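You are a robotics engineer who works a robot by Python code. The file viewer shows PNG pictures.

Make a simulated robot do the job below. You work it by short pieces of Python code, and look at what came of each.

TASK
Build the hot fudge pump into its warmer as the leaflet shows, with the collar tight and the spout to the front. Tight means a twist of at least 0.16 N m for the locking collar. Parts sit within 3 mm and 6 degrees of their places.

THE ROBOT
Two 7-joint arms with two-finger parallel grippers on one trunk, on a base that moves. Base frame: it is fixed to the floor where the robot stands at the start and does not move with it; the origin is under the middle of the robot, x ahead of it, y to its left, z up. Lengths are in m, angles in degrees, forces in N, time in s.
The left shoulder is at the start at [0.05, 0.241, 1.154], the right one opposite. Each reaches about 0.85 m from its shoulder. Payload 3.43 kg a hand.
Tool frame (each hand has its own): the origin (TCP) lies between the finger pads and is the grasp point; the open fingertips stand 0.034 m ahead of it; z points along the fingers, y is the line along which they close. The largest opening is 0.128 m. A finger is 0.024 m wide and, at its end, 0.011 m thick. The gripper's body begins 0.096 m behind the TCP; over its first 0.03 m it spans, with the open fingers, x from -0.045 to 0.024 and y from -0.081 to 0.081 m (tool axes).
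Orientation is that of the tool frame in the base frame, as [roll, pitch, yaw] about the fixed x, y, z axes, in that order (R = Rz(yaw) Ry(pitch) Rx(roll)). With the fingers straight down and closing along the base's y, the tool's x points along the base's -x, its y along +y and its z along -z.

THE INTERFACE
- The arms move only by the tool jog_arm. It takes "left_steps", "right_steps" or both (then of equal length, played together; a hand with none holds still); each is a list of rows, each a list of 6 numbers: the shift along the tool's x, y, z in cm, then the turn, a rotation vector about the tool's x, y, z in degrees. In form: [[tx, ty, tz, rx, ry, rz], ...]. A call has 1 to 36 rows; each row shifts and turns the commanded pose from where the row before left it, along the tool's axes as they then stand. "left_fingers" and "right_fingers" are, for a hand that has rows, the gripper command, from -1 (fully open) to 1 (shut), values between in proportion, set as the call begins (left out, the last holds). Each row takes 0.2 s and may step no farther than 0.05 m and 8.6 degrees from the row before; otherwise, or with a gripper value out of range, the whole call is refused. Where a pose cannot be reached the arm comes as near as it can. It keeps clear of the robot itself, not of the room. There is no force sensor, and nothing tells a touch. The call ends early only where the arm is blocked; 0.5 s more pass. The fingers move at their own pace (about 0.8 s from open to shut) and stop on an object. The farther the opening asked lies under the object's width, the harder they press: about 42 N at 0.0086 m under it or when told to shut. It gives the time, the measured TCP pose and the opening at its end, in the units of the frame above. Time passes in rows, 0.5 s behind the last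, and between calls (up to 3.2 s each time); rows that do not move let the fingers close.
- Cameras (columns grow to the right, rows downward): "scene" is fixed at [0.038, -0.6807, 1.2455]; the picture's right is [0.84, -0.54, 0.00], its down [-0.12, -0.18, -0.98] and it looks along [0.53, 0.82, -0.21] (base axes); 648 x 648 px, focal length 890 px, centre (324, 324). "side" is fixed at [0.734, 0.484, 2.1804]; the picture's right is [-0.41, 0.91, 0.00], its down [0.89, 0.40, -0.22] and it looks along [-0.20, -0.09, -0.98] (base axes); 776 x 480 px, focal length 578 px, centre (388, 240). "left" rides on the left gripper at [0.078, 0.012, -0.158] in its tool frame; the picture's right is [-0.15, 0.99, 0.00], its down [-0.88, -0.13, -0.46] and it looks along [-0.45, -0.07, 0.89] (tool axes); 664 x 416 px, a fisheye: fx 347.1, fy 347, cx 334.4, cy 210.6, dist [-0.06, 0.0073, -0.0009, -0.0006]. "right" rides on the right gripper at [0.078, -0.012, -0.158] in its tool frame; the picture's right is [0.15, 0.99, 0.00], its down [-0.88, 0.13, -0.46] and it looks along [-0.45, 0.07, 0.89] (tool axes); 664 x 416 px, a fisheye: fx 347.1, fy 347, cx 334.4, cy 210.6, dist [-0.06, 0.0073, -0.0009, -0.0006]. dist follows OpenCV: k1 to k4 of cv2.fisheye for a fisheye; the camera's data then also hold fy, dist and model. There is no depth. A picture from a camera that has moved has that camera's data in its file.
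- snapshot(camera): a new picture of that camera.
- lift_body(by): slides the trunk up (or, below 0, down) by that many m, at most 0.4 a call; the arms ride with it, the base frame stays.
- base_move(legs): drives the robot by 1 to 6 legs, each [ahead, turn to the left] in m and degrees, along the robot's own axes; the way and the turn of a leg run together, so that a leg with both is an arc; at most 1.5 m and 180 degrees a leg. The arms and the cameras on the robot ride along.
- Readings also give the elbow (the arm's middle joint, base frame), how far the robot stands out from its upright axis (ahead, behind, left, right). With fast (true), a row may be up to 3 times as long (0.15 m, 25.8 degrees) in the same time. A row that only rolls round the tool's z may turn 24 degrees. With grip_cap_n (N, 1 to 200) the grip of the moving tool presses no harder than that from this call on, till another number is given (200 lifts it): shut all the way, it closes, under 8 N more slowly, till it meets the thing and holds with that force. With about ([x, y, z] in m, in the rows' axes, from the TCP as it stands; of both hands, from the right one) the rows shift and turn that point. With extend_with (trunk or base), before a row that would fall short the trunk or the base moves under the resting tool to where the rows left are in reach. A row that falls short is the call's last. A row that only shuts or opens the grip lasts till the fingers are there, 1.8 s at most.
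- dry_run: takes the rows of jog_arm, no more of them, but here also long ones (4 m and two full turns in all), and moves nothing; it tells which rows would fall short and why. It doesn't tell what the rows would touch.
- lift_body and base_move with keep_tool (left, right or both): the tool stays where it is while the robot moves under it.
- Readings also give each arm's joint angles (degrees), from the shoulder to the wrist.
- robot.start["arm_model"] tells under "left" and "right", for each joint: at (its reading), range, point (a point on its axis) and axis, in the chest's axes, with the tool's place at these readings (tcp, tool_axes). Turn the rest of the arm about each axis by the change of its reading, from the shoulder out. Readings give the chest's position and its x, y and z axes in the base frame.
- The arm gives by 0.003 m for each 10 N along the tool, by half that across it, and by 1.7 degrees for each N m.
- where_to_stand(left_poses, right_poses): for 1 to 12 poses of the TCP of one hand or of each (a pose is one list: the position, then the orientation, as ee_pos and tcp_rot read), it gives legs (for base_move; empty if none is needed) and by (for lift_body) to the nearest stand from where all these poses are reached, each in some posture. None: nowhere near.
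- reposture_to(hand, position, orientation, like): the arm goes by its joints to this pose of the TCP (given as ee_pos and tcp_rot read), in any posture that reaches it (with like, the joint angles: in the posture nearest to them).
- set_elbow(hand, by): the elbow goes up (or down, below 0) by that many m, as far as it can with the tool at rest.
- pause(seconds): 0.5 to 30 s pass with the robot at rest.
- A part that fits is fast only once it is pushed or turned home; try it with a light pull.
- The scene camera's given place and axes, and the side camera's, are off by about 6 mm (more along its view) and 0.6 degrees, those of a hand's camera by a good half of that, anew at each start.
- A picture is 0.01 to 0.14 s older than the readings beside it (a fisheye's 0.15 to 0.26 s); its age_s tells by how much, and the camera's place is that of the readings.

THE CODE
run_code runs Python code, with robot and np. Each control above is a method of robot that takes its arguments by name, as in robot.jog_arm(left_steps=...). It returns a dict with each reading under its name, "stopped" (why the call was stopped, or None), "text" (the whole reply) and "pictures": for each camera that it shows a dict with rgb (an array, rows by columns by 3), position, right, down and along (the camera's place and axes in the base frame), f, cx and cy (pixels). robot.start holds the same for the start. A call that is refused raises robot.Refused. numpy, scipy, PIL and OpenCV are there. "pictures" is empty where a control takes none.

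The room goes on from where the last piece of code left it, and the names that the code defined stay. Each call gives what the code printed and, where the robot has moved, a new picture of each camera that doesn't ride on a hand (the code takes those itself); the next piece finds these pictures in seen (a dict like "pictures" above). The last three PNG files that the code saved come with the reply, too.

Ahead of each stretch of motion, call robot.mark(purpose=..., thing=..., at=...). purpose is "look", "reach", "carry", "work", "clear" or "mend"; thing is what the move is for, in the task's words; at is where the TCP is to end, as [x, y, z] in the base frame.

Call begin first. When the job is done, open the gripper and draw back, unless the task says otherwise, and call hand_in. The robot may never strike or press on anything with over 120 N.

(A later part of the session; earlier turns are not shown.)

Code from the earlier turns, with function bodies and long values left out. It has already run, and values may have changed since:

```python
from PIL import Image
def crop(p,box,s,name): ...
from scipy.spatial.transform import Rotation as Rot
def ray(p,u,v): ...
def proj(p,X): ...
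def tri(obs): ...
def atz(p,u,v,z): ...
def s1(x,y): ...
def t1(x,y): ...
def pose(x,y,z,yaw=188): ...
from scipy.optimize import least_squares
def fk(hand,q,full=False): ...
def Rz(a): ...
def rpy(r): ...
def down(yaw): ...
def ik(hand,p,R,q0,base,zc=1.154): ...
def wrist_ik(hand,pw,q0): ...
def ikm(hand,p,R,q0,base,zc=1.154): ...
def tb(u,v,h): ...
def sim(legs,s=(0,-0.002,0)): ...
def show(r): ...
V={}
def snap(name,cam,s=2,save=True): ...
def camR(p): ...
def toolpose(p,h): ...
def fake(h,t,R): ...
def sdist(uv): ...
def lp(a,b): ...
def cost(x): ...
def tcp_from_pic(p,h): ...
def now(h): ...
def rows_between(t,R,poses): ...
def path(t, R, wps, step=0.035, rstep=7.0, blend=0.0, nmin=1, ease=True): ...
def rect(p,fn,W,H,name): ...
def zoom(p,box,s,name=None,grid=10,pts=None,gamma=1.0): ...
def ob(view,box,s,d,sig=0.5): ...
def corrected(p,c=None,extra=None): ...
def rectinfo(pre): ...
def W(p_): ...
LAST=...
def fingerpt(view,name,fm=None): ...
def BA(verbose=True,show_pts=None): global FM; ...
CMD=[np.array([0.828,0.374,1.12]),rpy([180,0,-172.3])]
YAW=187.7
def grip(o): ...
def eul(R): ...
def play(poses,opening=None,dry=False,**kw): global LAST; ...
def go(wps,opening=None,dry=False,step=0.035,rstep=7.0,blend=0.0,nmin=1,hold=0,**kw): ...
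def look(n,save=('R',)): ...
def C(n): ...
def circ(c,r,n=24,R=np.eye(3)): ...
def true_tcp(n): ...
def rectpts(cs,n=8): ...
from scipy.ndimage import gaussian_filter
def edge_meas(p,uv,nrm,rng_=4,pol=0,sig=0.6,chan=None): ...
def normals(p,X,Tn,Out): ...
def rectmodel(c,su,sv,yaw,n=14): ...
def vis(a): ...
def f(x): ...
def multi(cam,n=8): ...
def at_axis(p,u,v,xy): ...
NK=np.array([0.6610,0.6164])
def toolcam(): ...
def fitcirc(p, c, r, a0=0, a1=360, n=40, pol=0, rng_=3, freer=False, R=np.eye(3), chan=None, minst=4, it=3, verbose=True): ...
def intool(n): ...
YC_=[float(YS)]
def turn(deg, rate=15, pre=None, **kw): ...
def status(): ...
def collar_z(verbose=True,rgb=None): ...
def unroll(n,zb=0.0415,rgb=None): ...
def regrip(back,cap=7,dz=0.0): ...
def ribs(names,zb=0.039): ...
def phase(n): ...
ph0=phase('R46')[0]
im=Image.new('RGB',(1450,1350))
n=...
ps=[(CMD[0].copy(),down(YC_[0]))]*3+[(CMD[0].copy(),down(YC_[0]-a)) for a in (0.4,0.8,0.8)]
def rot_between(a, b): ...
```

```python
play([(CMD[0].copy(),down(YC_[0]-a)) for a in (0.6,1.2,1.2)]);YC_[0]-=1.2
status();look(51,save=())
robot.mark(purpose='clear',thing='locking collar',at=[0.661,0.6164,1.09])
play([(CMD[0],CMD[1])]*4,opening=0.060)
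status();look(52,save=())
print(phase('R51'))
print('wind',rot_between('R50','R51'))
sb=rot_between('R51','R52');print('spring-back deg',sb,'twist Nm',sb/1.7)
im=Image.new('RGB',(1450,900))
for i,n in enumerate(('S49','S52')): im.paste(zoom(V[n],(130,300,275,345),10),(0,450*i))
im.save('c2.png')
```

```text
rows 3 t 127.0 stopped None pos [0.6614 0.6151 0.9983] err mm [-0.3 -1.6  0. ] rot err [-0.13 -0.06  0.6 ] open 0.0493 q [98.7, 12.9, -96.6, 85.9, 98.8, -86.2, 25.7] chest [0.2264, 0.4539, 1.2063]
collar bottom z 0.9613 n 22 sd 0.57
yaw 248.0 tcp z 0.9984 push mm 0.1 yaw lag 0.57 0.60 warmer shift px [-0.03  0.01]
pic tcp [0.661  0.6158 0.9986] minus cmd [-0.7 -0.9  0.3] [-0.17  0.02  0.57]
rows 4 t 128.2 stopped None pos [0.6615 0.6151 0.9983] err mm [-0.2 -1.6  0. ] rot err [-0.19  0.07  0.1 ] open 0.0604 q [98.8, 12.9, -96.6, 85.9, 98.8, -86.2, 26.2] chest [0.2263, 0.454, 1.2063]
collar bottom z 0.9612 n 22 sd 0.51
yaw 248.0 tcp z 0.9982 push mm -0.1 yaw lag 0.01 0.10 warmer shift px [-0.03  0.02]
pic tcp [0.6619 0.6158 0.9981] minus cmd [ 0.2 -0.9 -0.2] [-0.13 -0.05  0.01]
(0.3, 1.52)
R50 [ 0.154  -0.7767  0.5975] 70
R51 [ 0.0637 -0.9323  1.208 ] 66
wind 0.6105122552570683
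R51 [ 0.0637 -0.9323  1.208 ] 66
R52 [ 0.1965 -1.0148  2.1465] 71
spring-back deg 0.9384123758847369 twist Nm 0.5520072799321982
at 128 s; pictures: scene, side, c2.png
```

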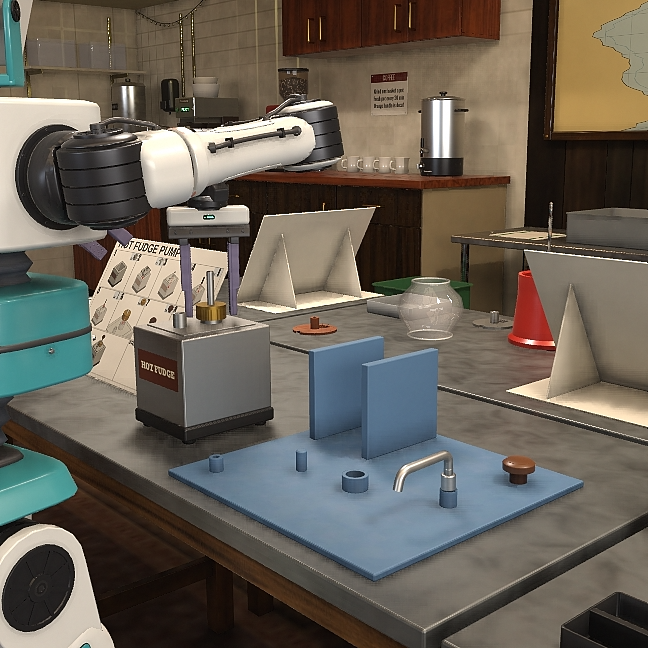

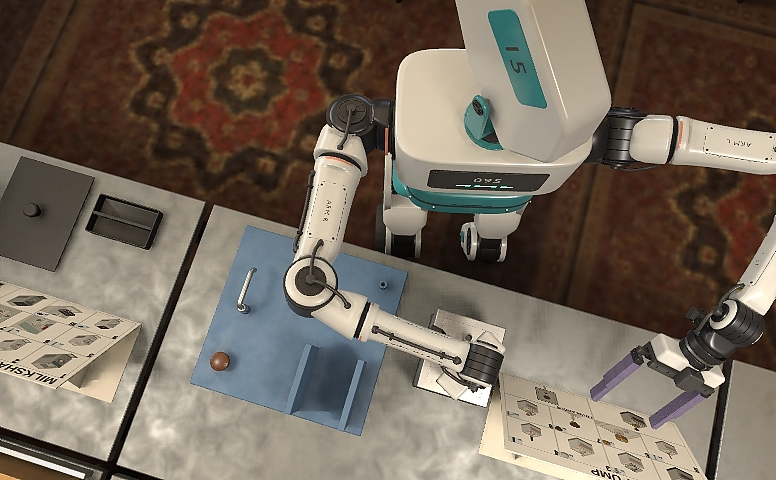

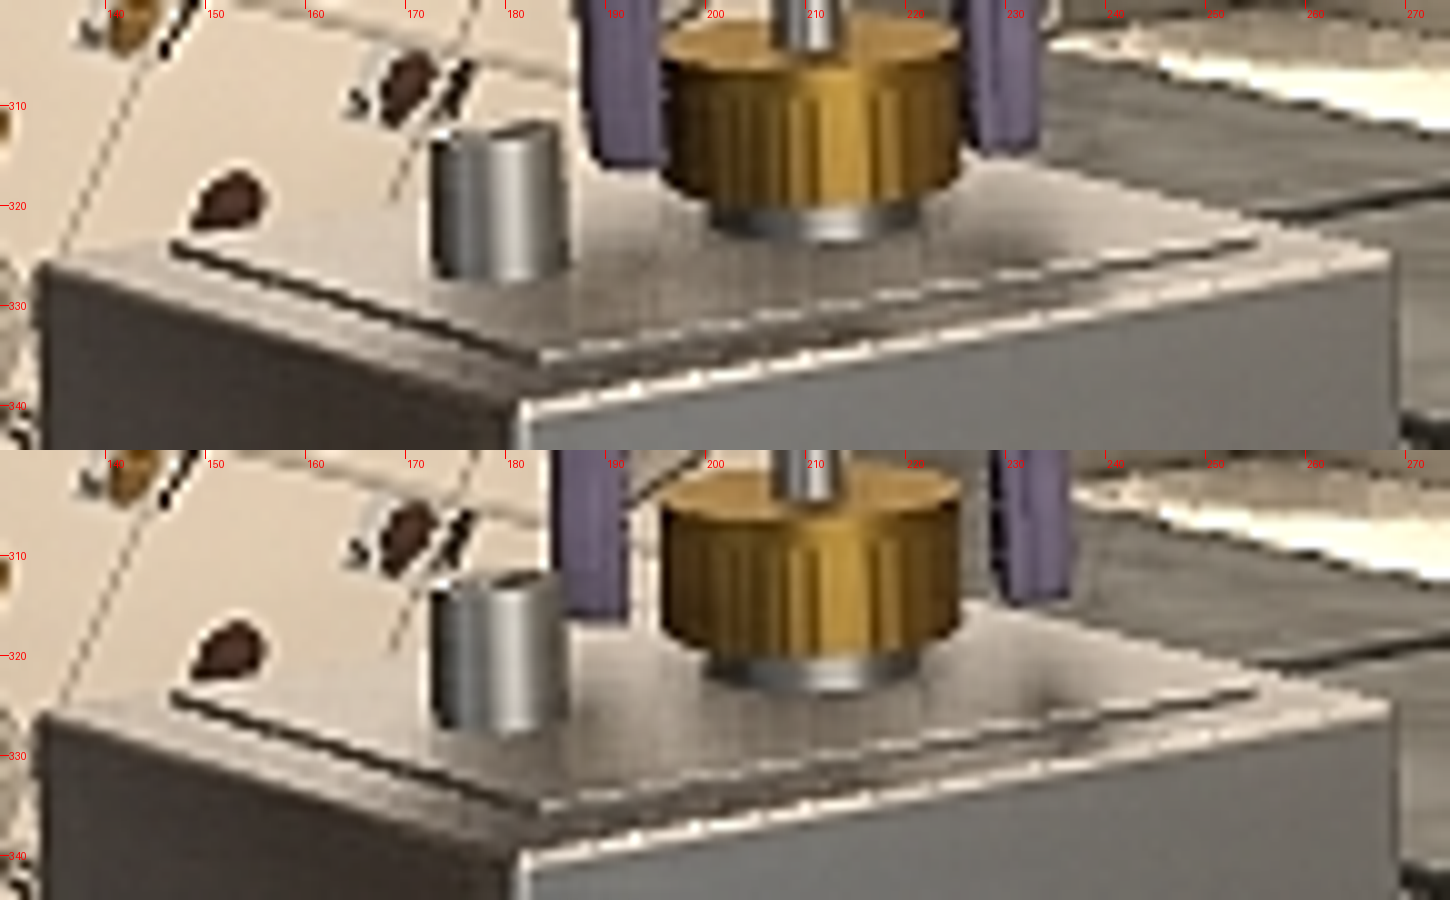

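```python
kn,e=tri([(C('R1'),170+188/5-.5,20+515/5-.5),(C('R2'),313/2-.5,188/2-.5),(C('T0'),180+159/4-.5,215+585/4-.5),(C('S29'),350+1013/6-.5,290+1045/6-.5)]);print(kn,e)
c=CMD[0].copy()
robot.mark(purpose='reach',thing='knob',at=[float(kn[0]),float(kn[1]),0.838])
wp_=[([c[0],c[1],1.095],248),([0.80,0.30,1.06],210),([kn[0],kn[1],0.96],YAW),([kn[0],kn[1],0.878],YAW)]
go(wp_+[([kn[0],kn[1],0.836],YAW)],blend=0.02,dry=True)
go(wp_,blend=0.02,hold=1,opening=0.062)
look(53,save=('R',))
zoom(V['S53'],(470,410,570,500),11,'c2.png')
zoom(V['R53'],(270,100,400,220),8,'c1.png')
```

```text
[0.8716 0.1196 0.8154] [0.5, 0.5, 0.8, 0.3]
24 every row is in reach
rows 24 t 133.4 stopped None pos [0.8706 0.1178 0.8776] err mm [-1.  -1.8 -0.4] rot err [ 0.01 -0.1  -0.1 ] open 0.062 q [85.7, 68.1, -103.2, 66.4, 95.5, -73.5, 12.2] chest [0.2258, 0.4538, 1.2113]
pic tcp [0.8698 0.1171 0.8787] minus cmd [-1.7 -2.5  0.7] [-0.03 -0.07 -0.21]
at 133 s; pictures: scene, side, R53.png, c2.png, c1.png
```

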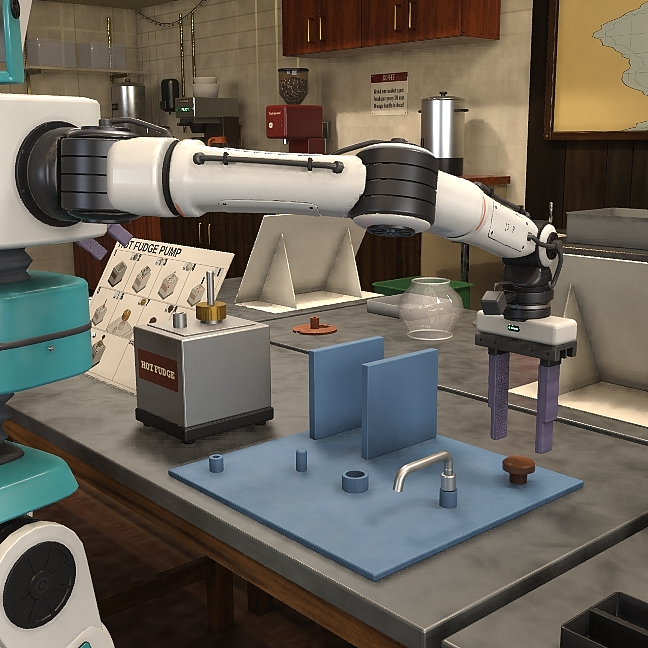

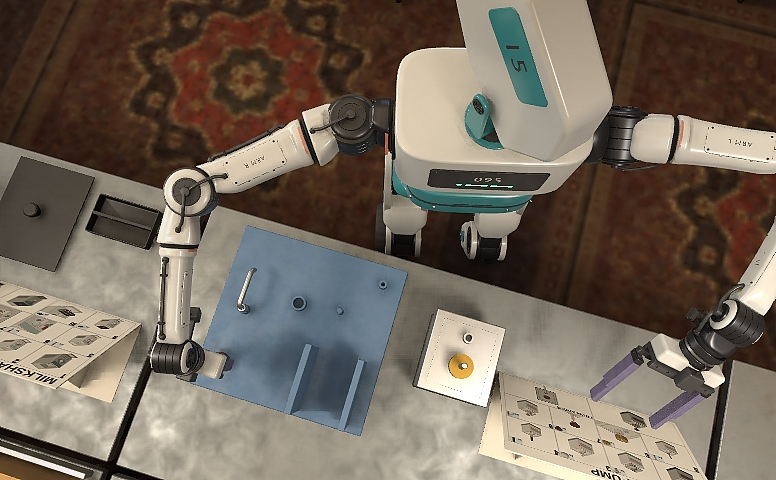

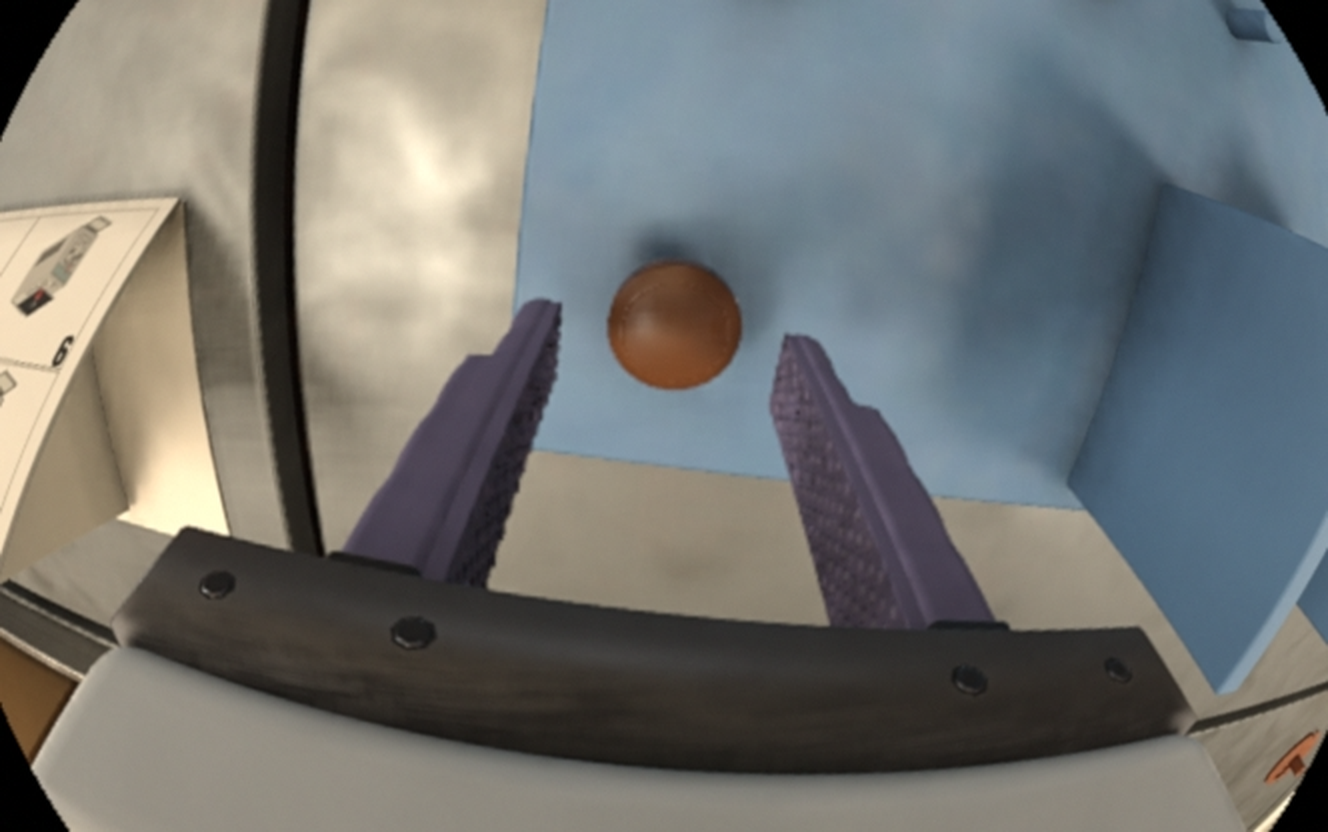

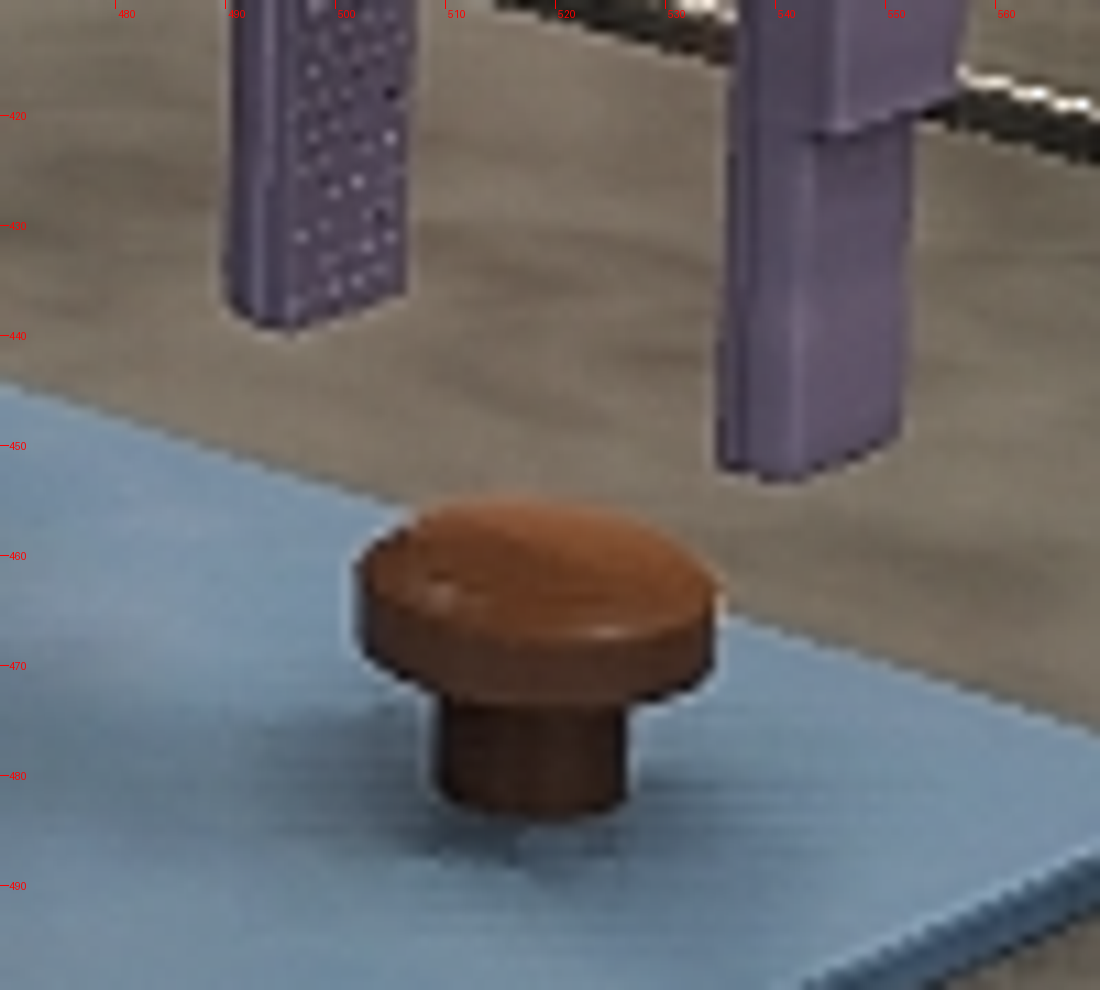

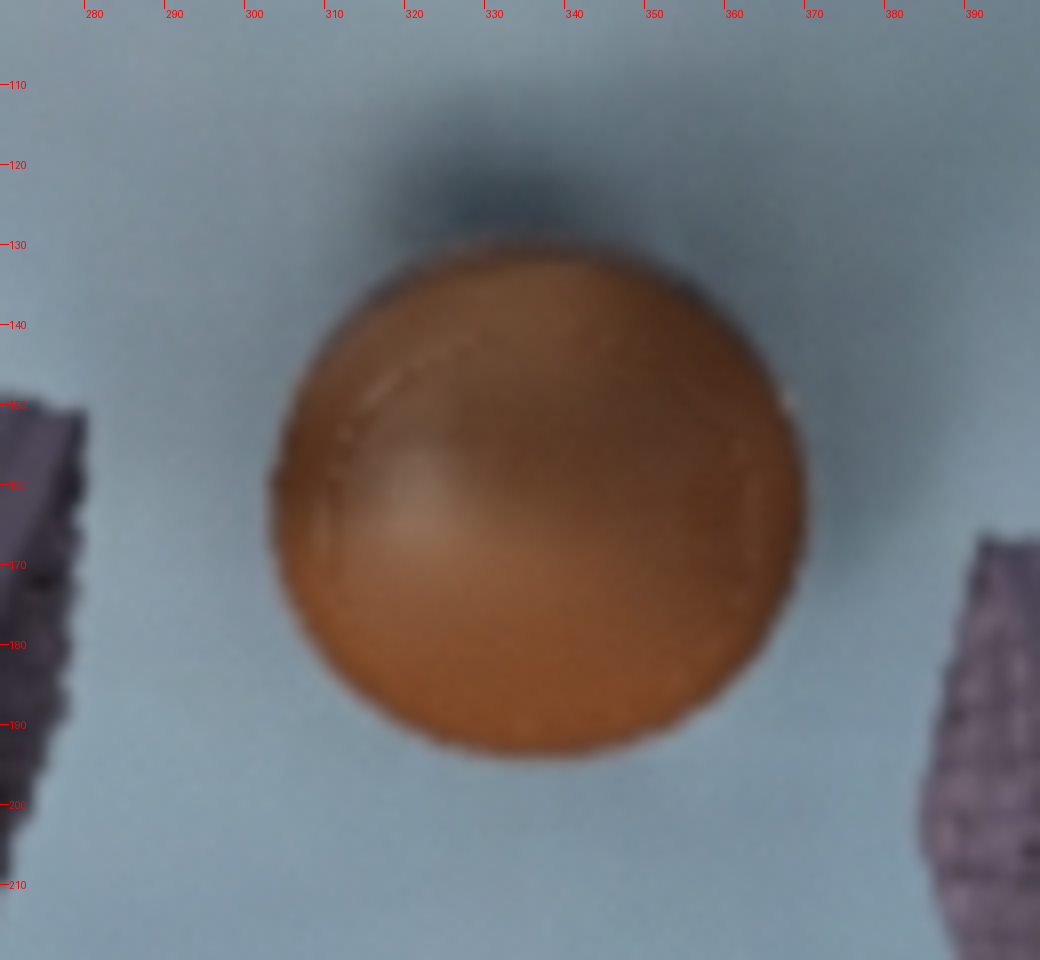

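```python
q=C('S53')
for nm,(X,Y) in dict(rim_top=(537,583),rim_bot=(536,637),stem_bot=(533,785)).items(): print(nm,at_axis(q,470+X/11-.5,410+Y/11-.5,kn[:2]))
p=intool('R53');z0=0.8781
k1,r1=fitcirc(p,[-0.001,0.002,z0-0.817],0.0215,90,270,pol=-1,freer=True,chan=[1,0,-1],rng_=4)
k2,r2=fitcirc(p,[-0.001,0.002,z0-0.8095],r1,-80,80,pol=-1,chan=[1,0,-1],rng_=4)
act=np.array([0.8702,0.1175,z0]);kw=act+CMD[1]@((k1+k2)/2);print(kw)
go([([kw[0]+0.0006,kw[1]+0.0004,0.86],YAW),([kw[0]+0.0006,kw[1]+0.0004,0.8365],YAW)],step=0.018,opening=0.056,hold=1)
look(54,save=())
p=intool('R54');z0=(LAST['right_ee_pos'][2]+tcp_from_pic(V['R54'],'right')[0][2])/2
k1,r1=fitcirc(p,[0,0,z0-0.817],0.0215,110,250,pol=-1,freer=True,chan=[1,0,-1],rng_=4)
k2,r2=fitcirc(p,[0,0,z0-0.8095],r1,-70,70,pol=-1,chan=[1,0,-1],rng_=4)
zoom(V['R54'],(260,120,410,250),6,'c1.png')
```

```text
rim_top [0.8716 0.1196 0.8173]
rim_bot [0.8717 0.1195 0.8103]
stem_bot [0.8719 0.1193 0.791 ]
circle [-1.52  2.28 61.1 ] r 21.79 n 21 / 21 res 0.06
circle [-2.36  2.37 68.6 ] r 21.79 n 18 / 18 res 0.4
[0.8718 0.1201 0.8133]
rows 5 t 134.9 stopped None pos [0.871  0.1196 0.8356] err mm [-1.4 -0.9 -0.9] rot err [ 0.01 -0.1  -0.1 ] open 0.0602 q [83.1, 65.2, -107.6, 62.9, 98.7, -67.3, 10.9] chest [0.2268, 0.4536, 1.2078]
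pic tcp [0.8724 0.1183 0.837 ] minus cmd [-0.  -2.2  0.5] [-0.07 -0.07 -0.19]
circle [-1.06  1.28 19.28] r 21.81 n 16 / 16 res 0.06
circle [-0.5   1.02 26.78] r 21.81 n 12 / 16 res 0.36
at 135 s; pictures: scene, side, c1.png
```

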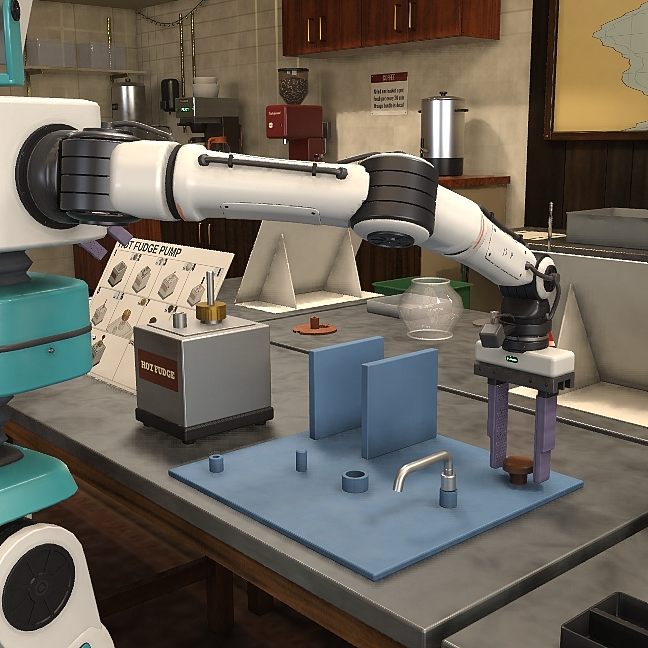

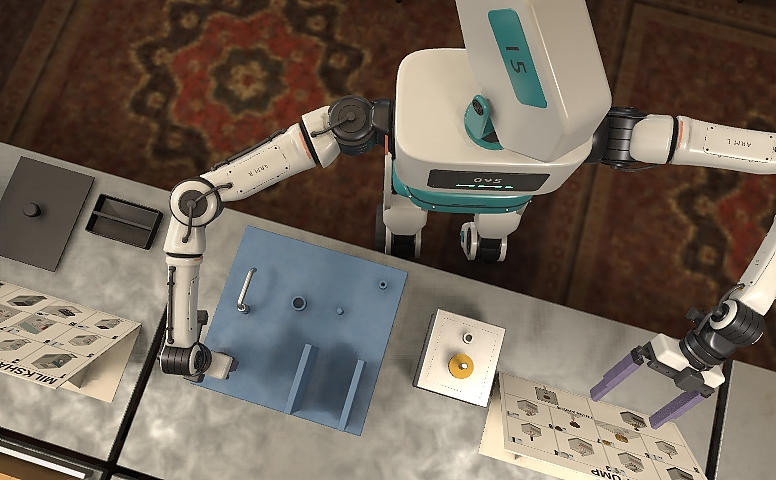

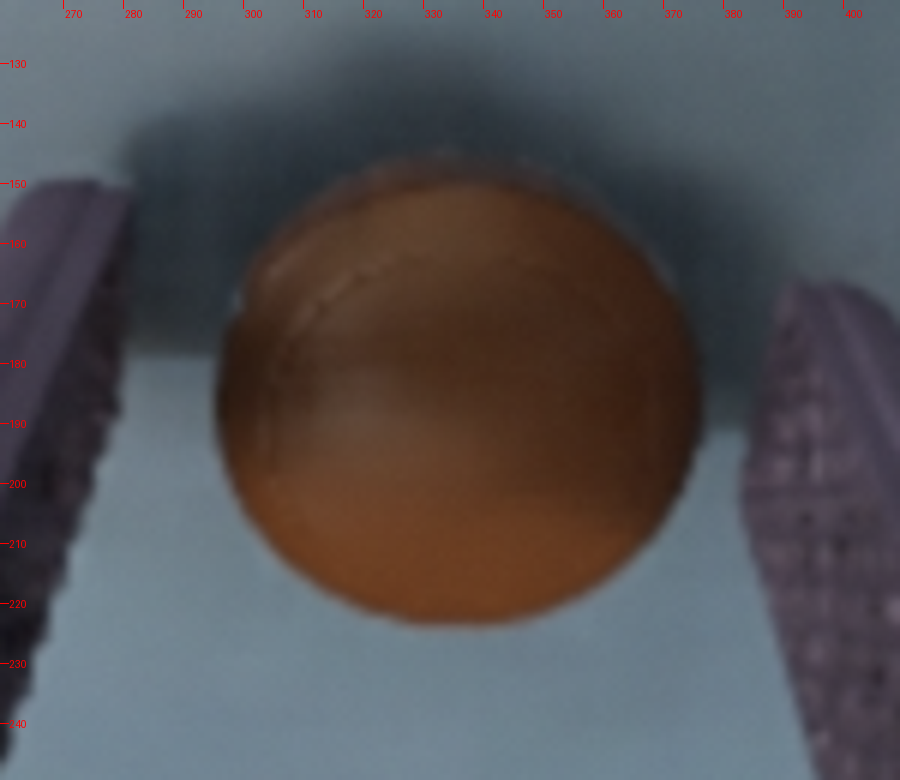

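```python
c=CMD[0]+CMD[1]@[-0.0007,0.0012,0]
play([(c,CMD[1])]*5,opening=0.0,grip_cap_n=40)
look(55,save=())
p=intool('R55');zk=0.0193
kH,_=fitcirc(p,[0,0,zk],0.0218,125,235,pol=-1,chan=[1,0,-1],rng_=4)
kH2,_=fitcirc(p,[0,0,zk+0.0075],0.0218,-60,60,pol=-1,chan=[1,0,-1],rng_=4)
zoom(V['R55'],(260,120,410,250),5,'c1.png')
zoom(V['S55'],(470,430,570,500),9,'c2.png')
q=C('S53')
print('rod top',at_axis(q,209.3,271.1,NK))
zoom(V['S53'],(170,260,250,335),10,'c3.png')
```

```text
rows 5 t 136.0 stopped None pos [0.8715 0.1202 0.8363] err mm [-1.4 -1.5 -0.2] rot err [ 0.01 -0.1  -0.1 ] open 0.0422 q [83.0, 65.1, -107.5, 62.9, 98.6, -67.4, 11.1] chest [0.2268, 0.4536, 1.2078]
pic tcp [0.8718 0.1204 0.8359] minus cmd [-1.2 -1.3 -0.6] [-0.08 -0.07 -0.18]
circle [-0.93  0.04 19.3 ] r 21.8 n 13 / 13 res 0.11
circle [-0.69 -0.52 26.8 ] r 21.8 n 11 / 14 res 0.64
rod top [0.6607 0.6166 1.0378]
at 136 s; pictures: scene, side, c1.png, c2.png, c3.png
```

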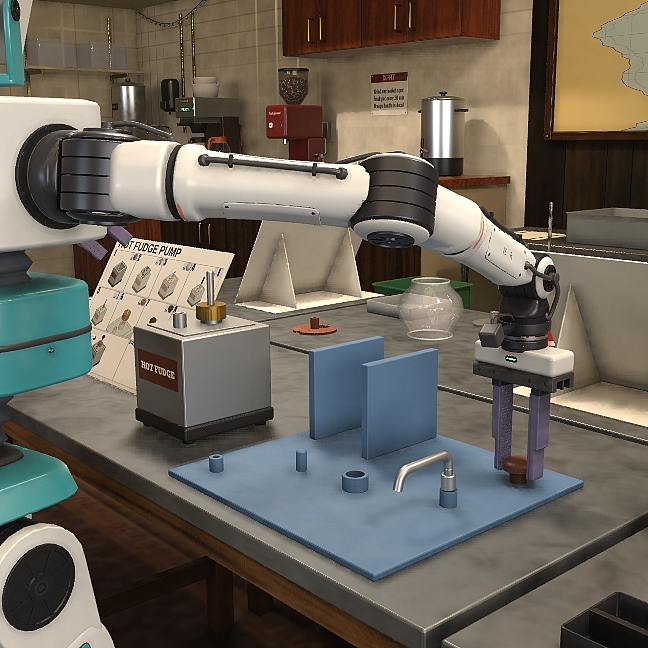

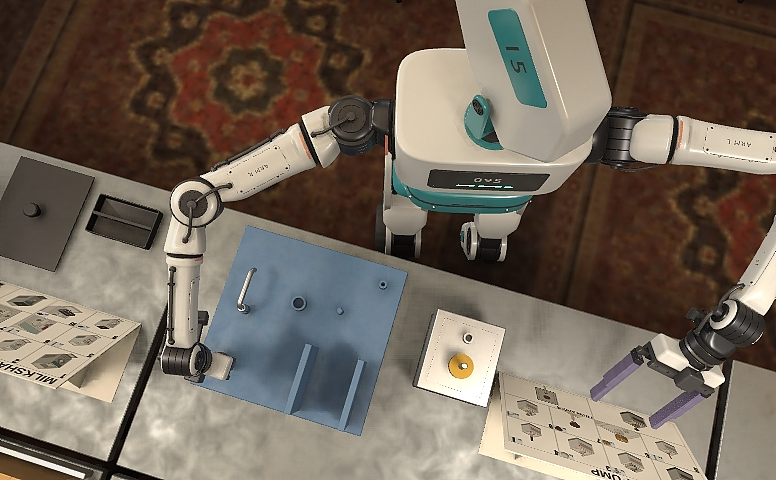

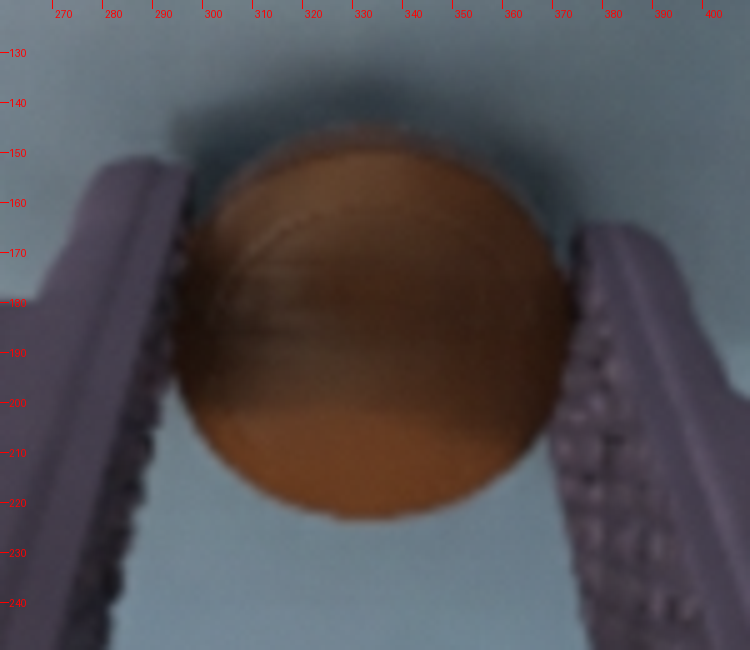

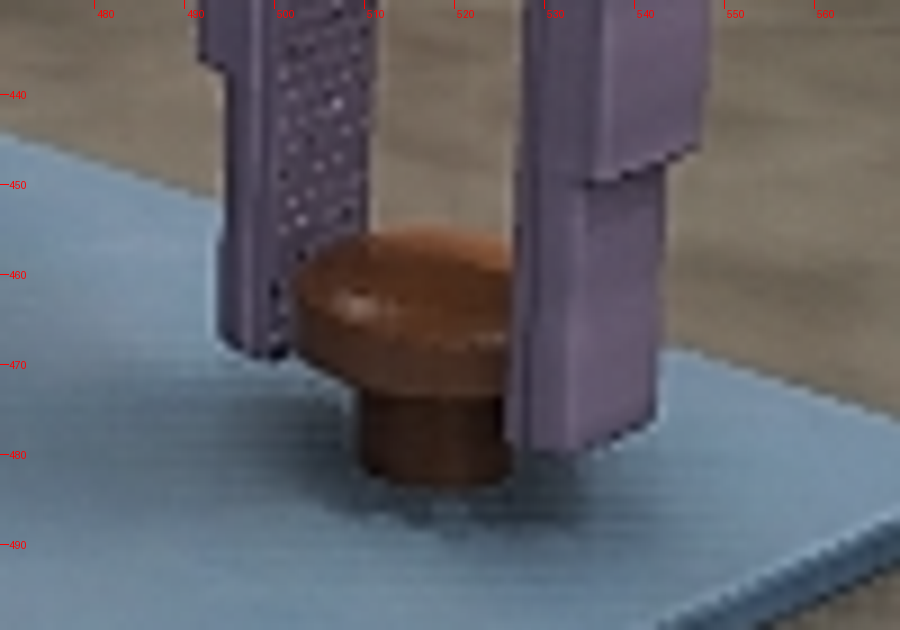

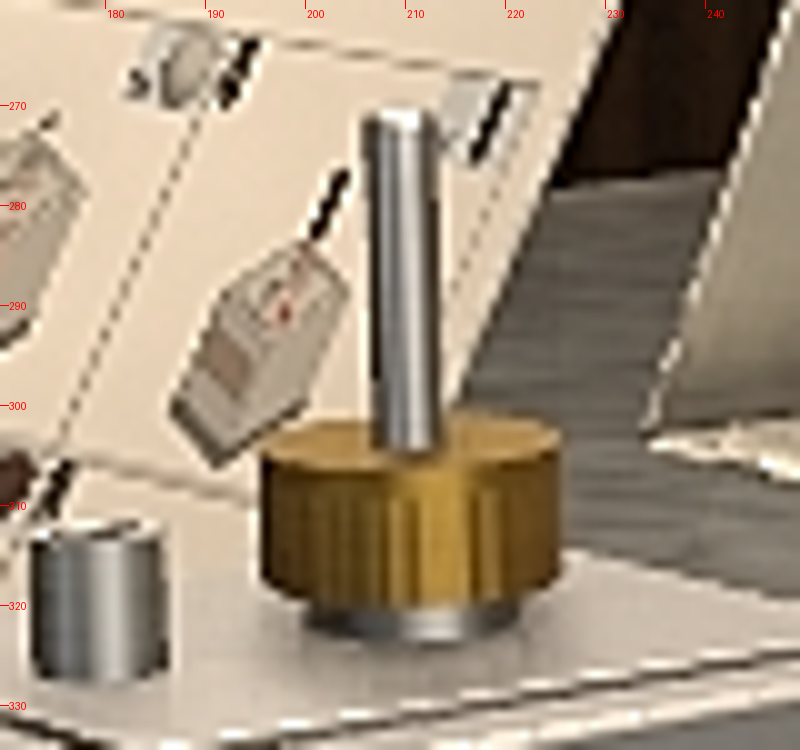

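```python
c=CMD[0].copy()
robot.mark(purpose='carry',thing='knob',at=[0.660,0.6164,1.07])
tx=NK-(down(YAW)@[-0.0009,0,0])[:2]+[0.0006,0.0002]
go([([c[0],c[1],0.95],YAW),([0.80,0.30,1.07],YAW),([0.70,0.52,1.112],YAW),([tx[0],tx[1],1.112],YAW),([tx[0],tx[1],1.090],YAW)],blend=0.025,hold=1)
look(56,save=())
zoom(V['R56'],(260,30,410,250),5,'c1.png')
q=dict(V['S56']);q['rgb']=multi('scene');zoom(q,(175,235,245,325),12,'c2.png')
q=dict(V['L56']);q['rgb']=multi('left');zoom(q,(35,100,115,195),11,'c3.png')
```

```text
rows 23 t 140.8 stopped None pos [0.6583 0.6175 1.0895] err mm [-2.4  1.  -0.5] rot err [ 0.01 -0.1  -0.1 ] open 0.0422 q [109.0, 11.8, -94.2, 82.0, 108.4, -92.5, 84.4] chest [0.2269, 0.4537, 1.2063]
pic tcp [0.6601 0.6169 1.09  ] minus cmd [-0.6  0.4 -0. ] [-0.04 -0.16 -0.06]
at 141 s; pictures: scene, side, c1.png, c2.png, c3.png
```

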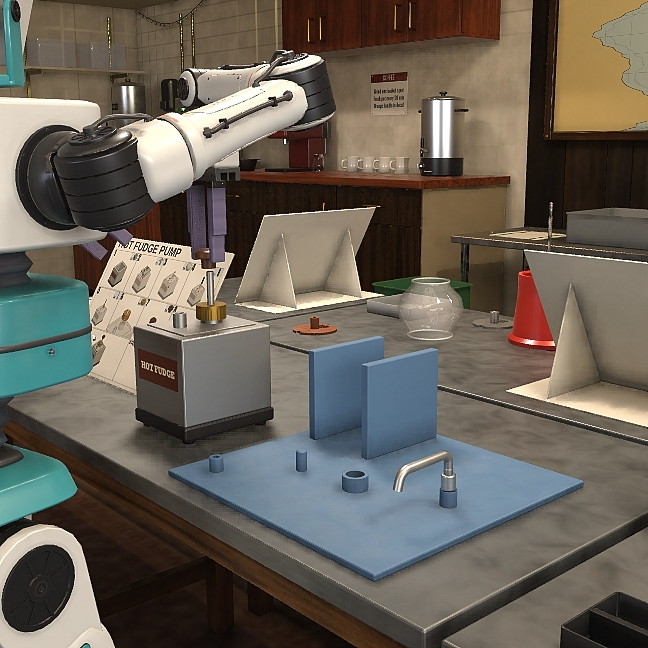

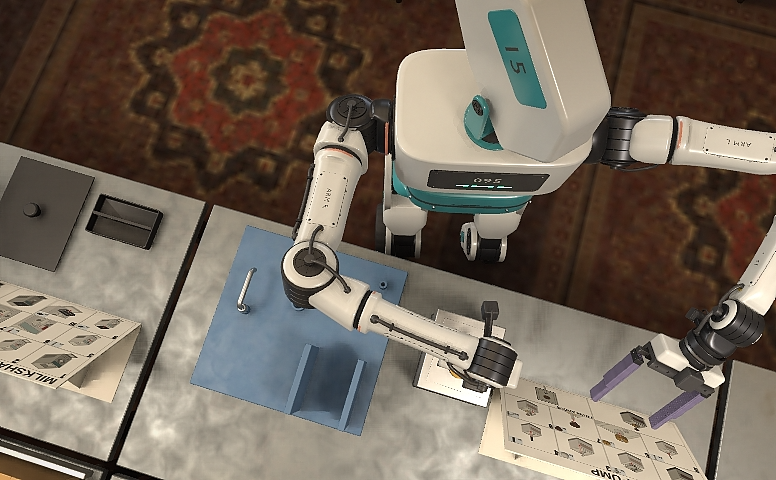

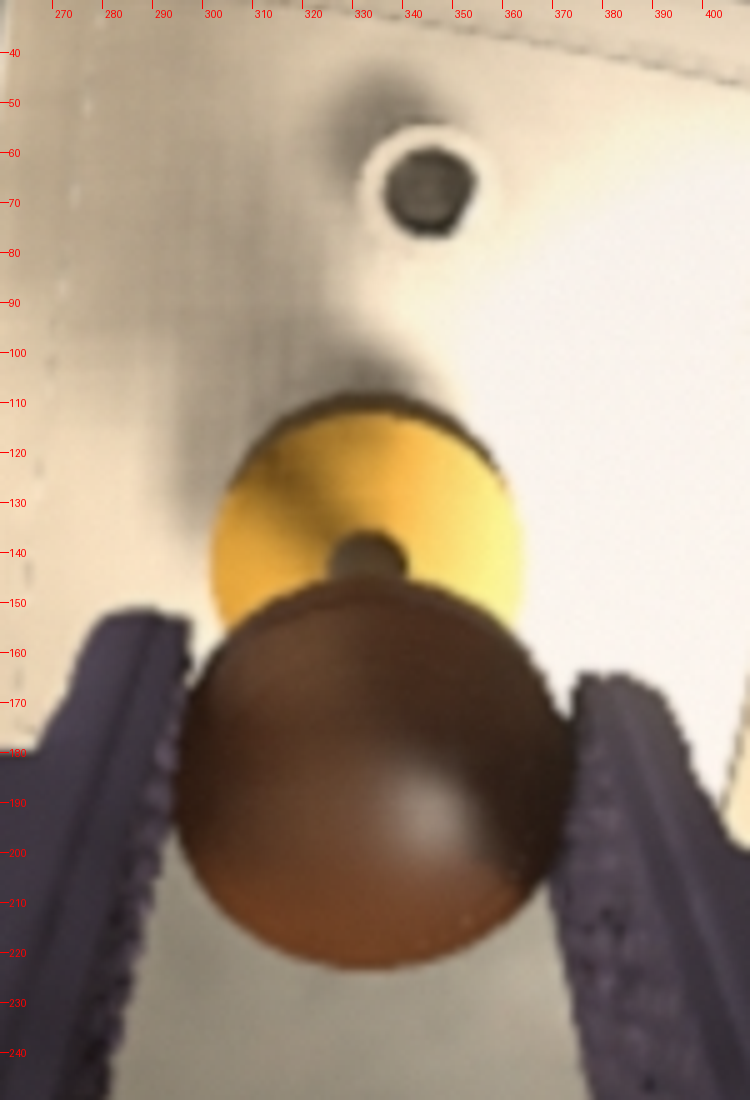

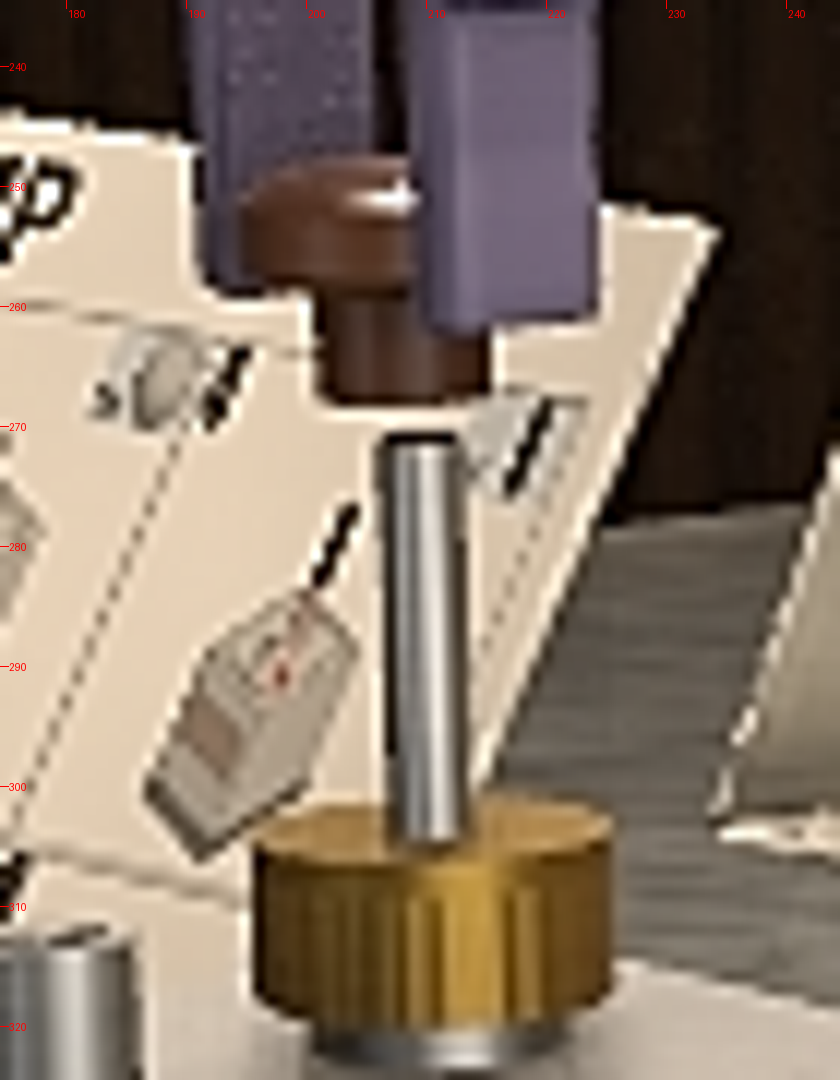

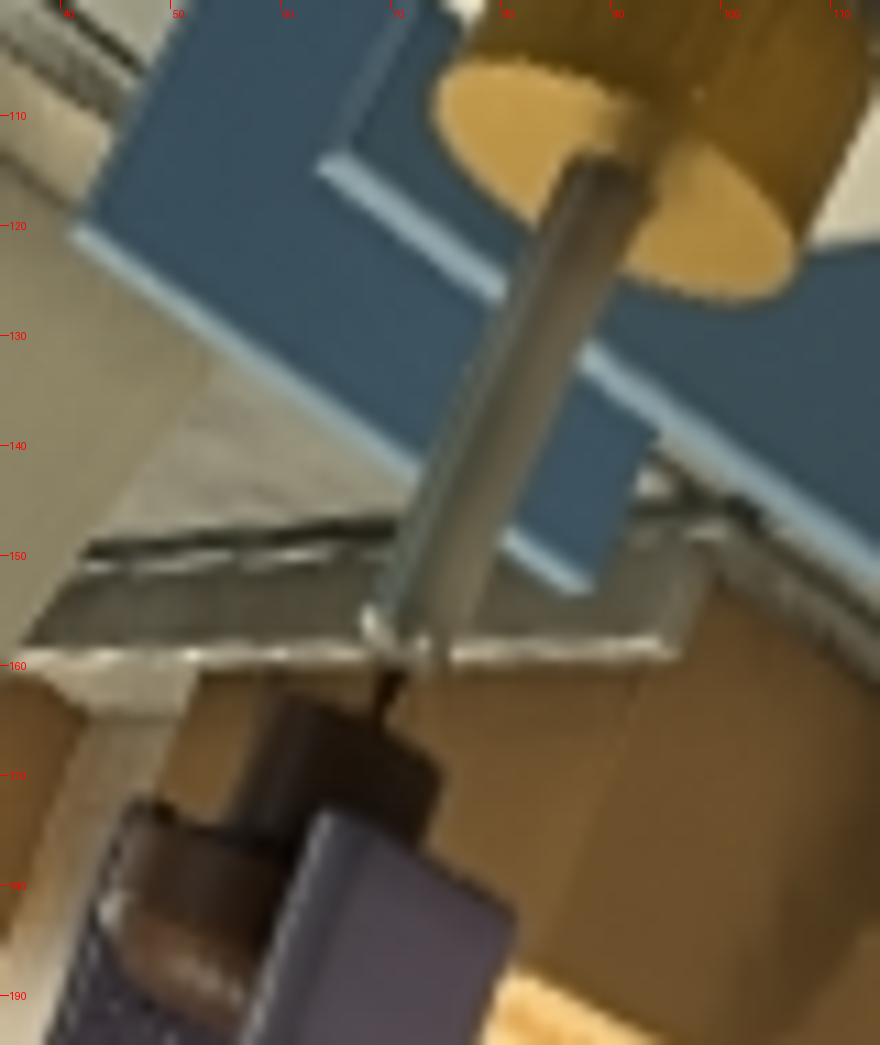

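```python
p=intool('R56');z0=1.0898
cc,_=fitcirc(p,[-0.001,0,z0-0.9848],0.025,-100,100,pol=-1,chan=[1,0,-1],rng_=3,freer=True)
ch,_=fitcirc(p,cc,0.0063,-90,90,pol=1,rng_=2)
co,_=fitcirc(p,[0.058,0,z0-0.9765],0.007,pol=1)
kH,_=fitcirc(p,[-0.001,0,zk],0.0218,125,235,pol=1,rng_=3)
kH2,_=fitcirc(p,[-0.001,0,zk+0.0072],0.0218,-65,65,pol=1,rng_=3)
print('hand cam: need',CMD[1]@np.r_[(cc-(kH+kH2)/2)[:2],0]*1000)
qs=corrected(V['S0']);ql=C('L56')
rodp,e=tri([(qs,175+420.5/12-.5,235+437/12-.5),(ql,35+413/11-.5,100+630/11-.5)]);print(rodp,e)
stem,e=tri([(qs,175+403.5/12-.5,235+397/12-.5),(ql,35+362/11-.5,100+733/11-.5)]);print(stem,e,(rodp-stem)*1000)
```

```text
circle [  0.1   -0.35 105.  ] r 24.34 n 23 / 23 res 0.19
circle [ -0.47  -0.31 105.  ] r 6.3 n 21 / 21 res 0.13
circle [ 58.96   0.28 113.3 ] r 7.0 n 41 / 41 res 0.27
circle [-1.11  0.04 19.3 ] r 21.8 n 13 / 13 res 0.07
circle [-0.17 -0.09 26.5 ] r 21.8 n 15 / 15 res 0.16
hand cam: need [-0.6906 -0.4238 -0.    ]
[0.6606 0.6161 1.0373] [0.8, 0.8]
[0.6589 0.6153 1.0462] [2.4, 2.4] [ 1.7304  0.8774 -8.8405]
at 141 s; pictures: none, as the robot has not moved
```

```python
LAST=robot.pause(seconds=0.8);print(LAST['right_ee_pos'],LAST['right_tcp_rot'],CMD[0])
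look(57,save=())
def knobcheck(n,z0):
    p=intool('R%d'%n)
    cc,_=fitcirc(p,[-0.001,0,z0-0.9848],0.025,-100,100,pol=-1,chan=[1,0,-1],rng_=3,freer=True)
    ch,_=fitcirc(p,cc,0.0063,-90,90,pol=1,rng_=2)
    co,_=fitcirc(p,[0.058,0,z0-0.9765],0.007,pol=1)
    return cc,ch,co
cc,ch,co=knobcheck(57,1.0898)
q=dict(V['S57']);q['rgb']=multi('scene');zoom(q,(175,235,245,325),12,'c2.png')
q=dict(V['L57']);q['rgb']=multi('left');zoom(q,(35,100,115,195),11,'c3.png')
```

```text
[0.6585, 0.6172, 1.09] [-180.0, 0.1, -172.4] [0.6607 0.6165 1.09  ]
pic tcp [0.6603 0.6166 1.0904] minus cmd [-0.4  0.1  0.4] [-0.01 -0.16 -0.06]
circle [ -0.9  -0.4 105. ] r 24.72 n 23 / 23 res 0.28
circle [ -1.25  -0.46 105.  ] r 6.3 n 21 / 21 res 0.08
circle [ 58.85   0.14 113.3 ] r 7.0 n 41 / 41 res 0.28
at 142 s; pictures: scene, side, c2.png, c3.png
```

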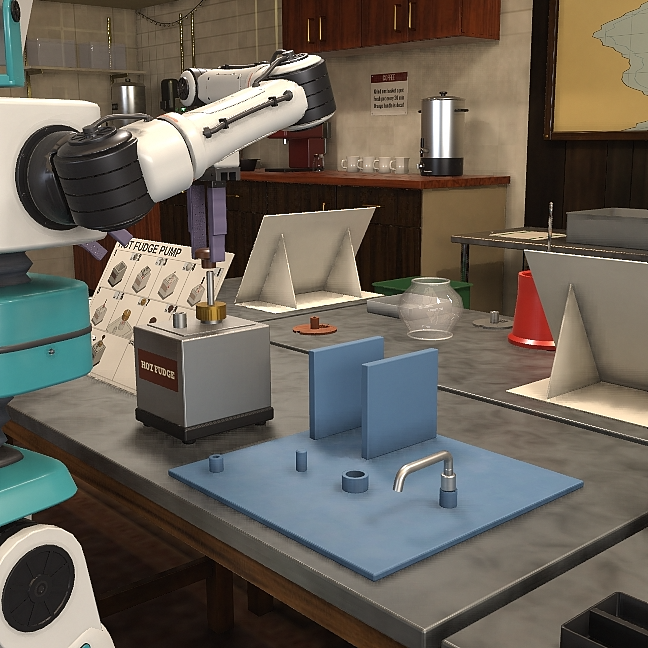

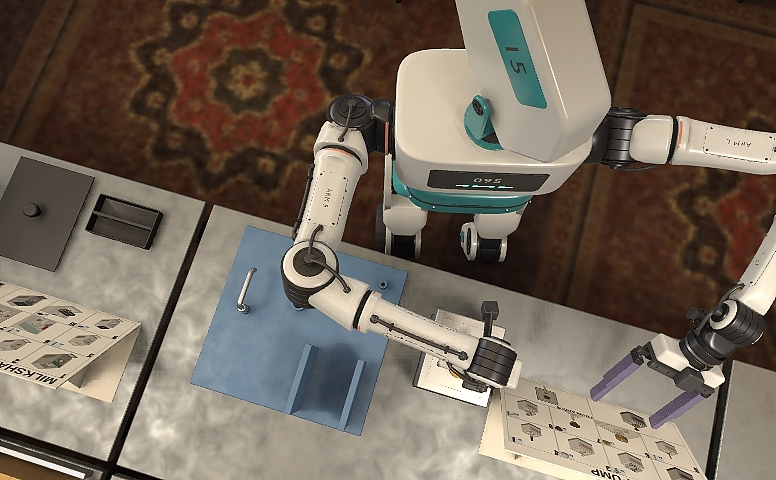

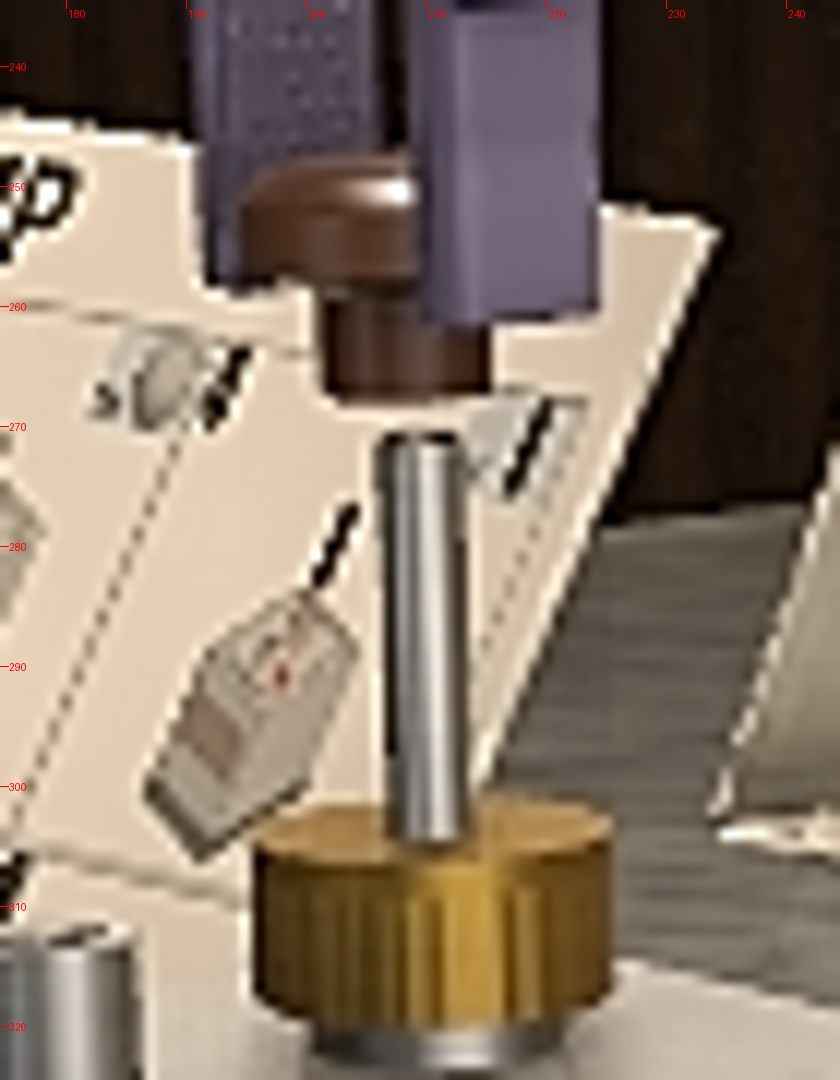

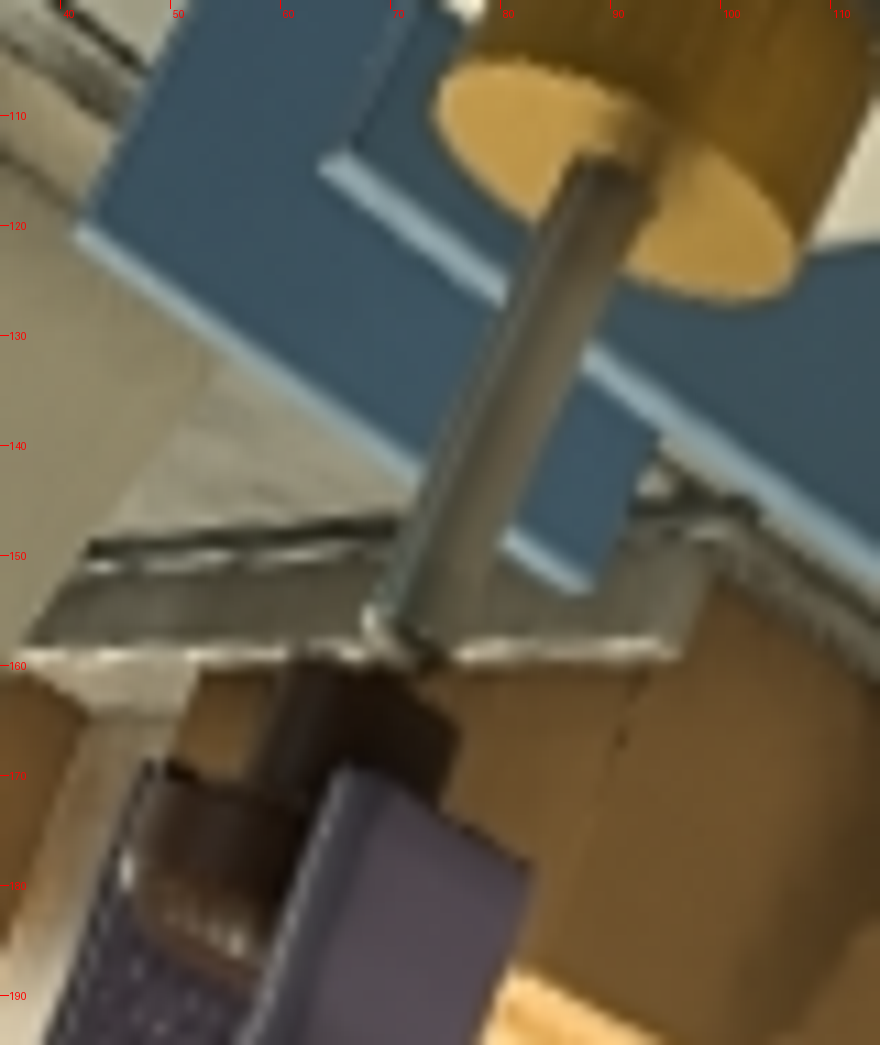

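```python
c=CMD[0]+[0.0016,-0.0002,0]
play([(np.array([c[0],c[1],z]),CMD[1]) for z in (1.0885,1.0865,1.0855,1.0855,1.0855)])
look(58,save=())
q=dict(V['S58']);q['rgb']=multi('scene');zoom(q,(185,245,235,295),16,'c2.png')
q=dict(V['L58']);q['rgb']=multi('left');zoom(q,(45,130,100,185),15,'c3.png',gamma=0.7)
cc,ch,co=knobcheck(58,1.0855)
```

```text
rows 5 t 142.7 stopped None pos [0.6633 0.6142 1.0854] err mm [ 1.  -2.1 -0.1] rot err [ 0.01 -0.1  -0.1 ] open 0.0422 q [108.5, 12.1, -94.4, 82.0, 107.9, -92.1, 84.1] chest [0.2268, 0.4537, 1.2063]
pic tcp [0.6616 0.6163 1.0837] minus cmd [-0.7 -0.  -1.8] [ 0.   -0.08 -0.29]
circle [  2.12   0.94 100.7 ] r 24.68 n 23 / 23 res 0.22
circle [  1.68   0.88 100.7 ] r 6.3 n 21 / 21 res 0.13
circle [ 61.73   1.45 109.  ] r 7.0 n 41 / 41 res 0.28
at 143 s; pictures: scene, side, c2.png, c3.png
```

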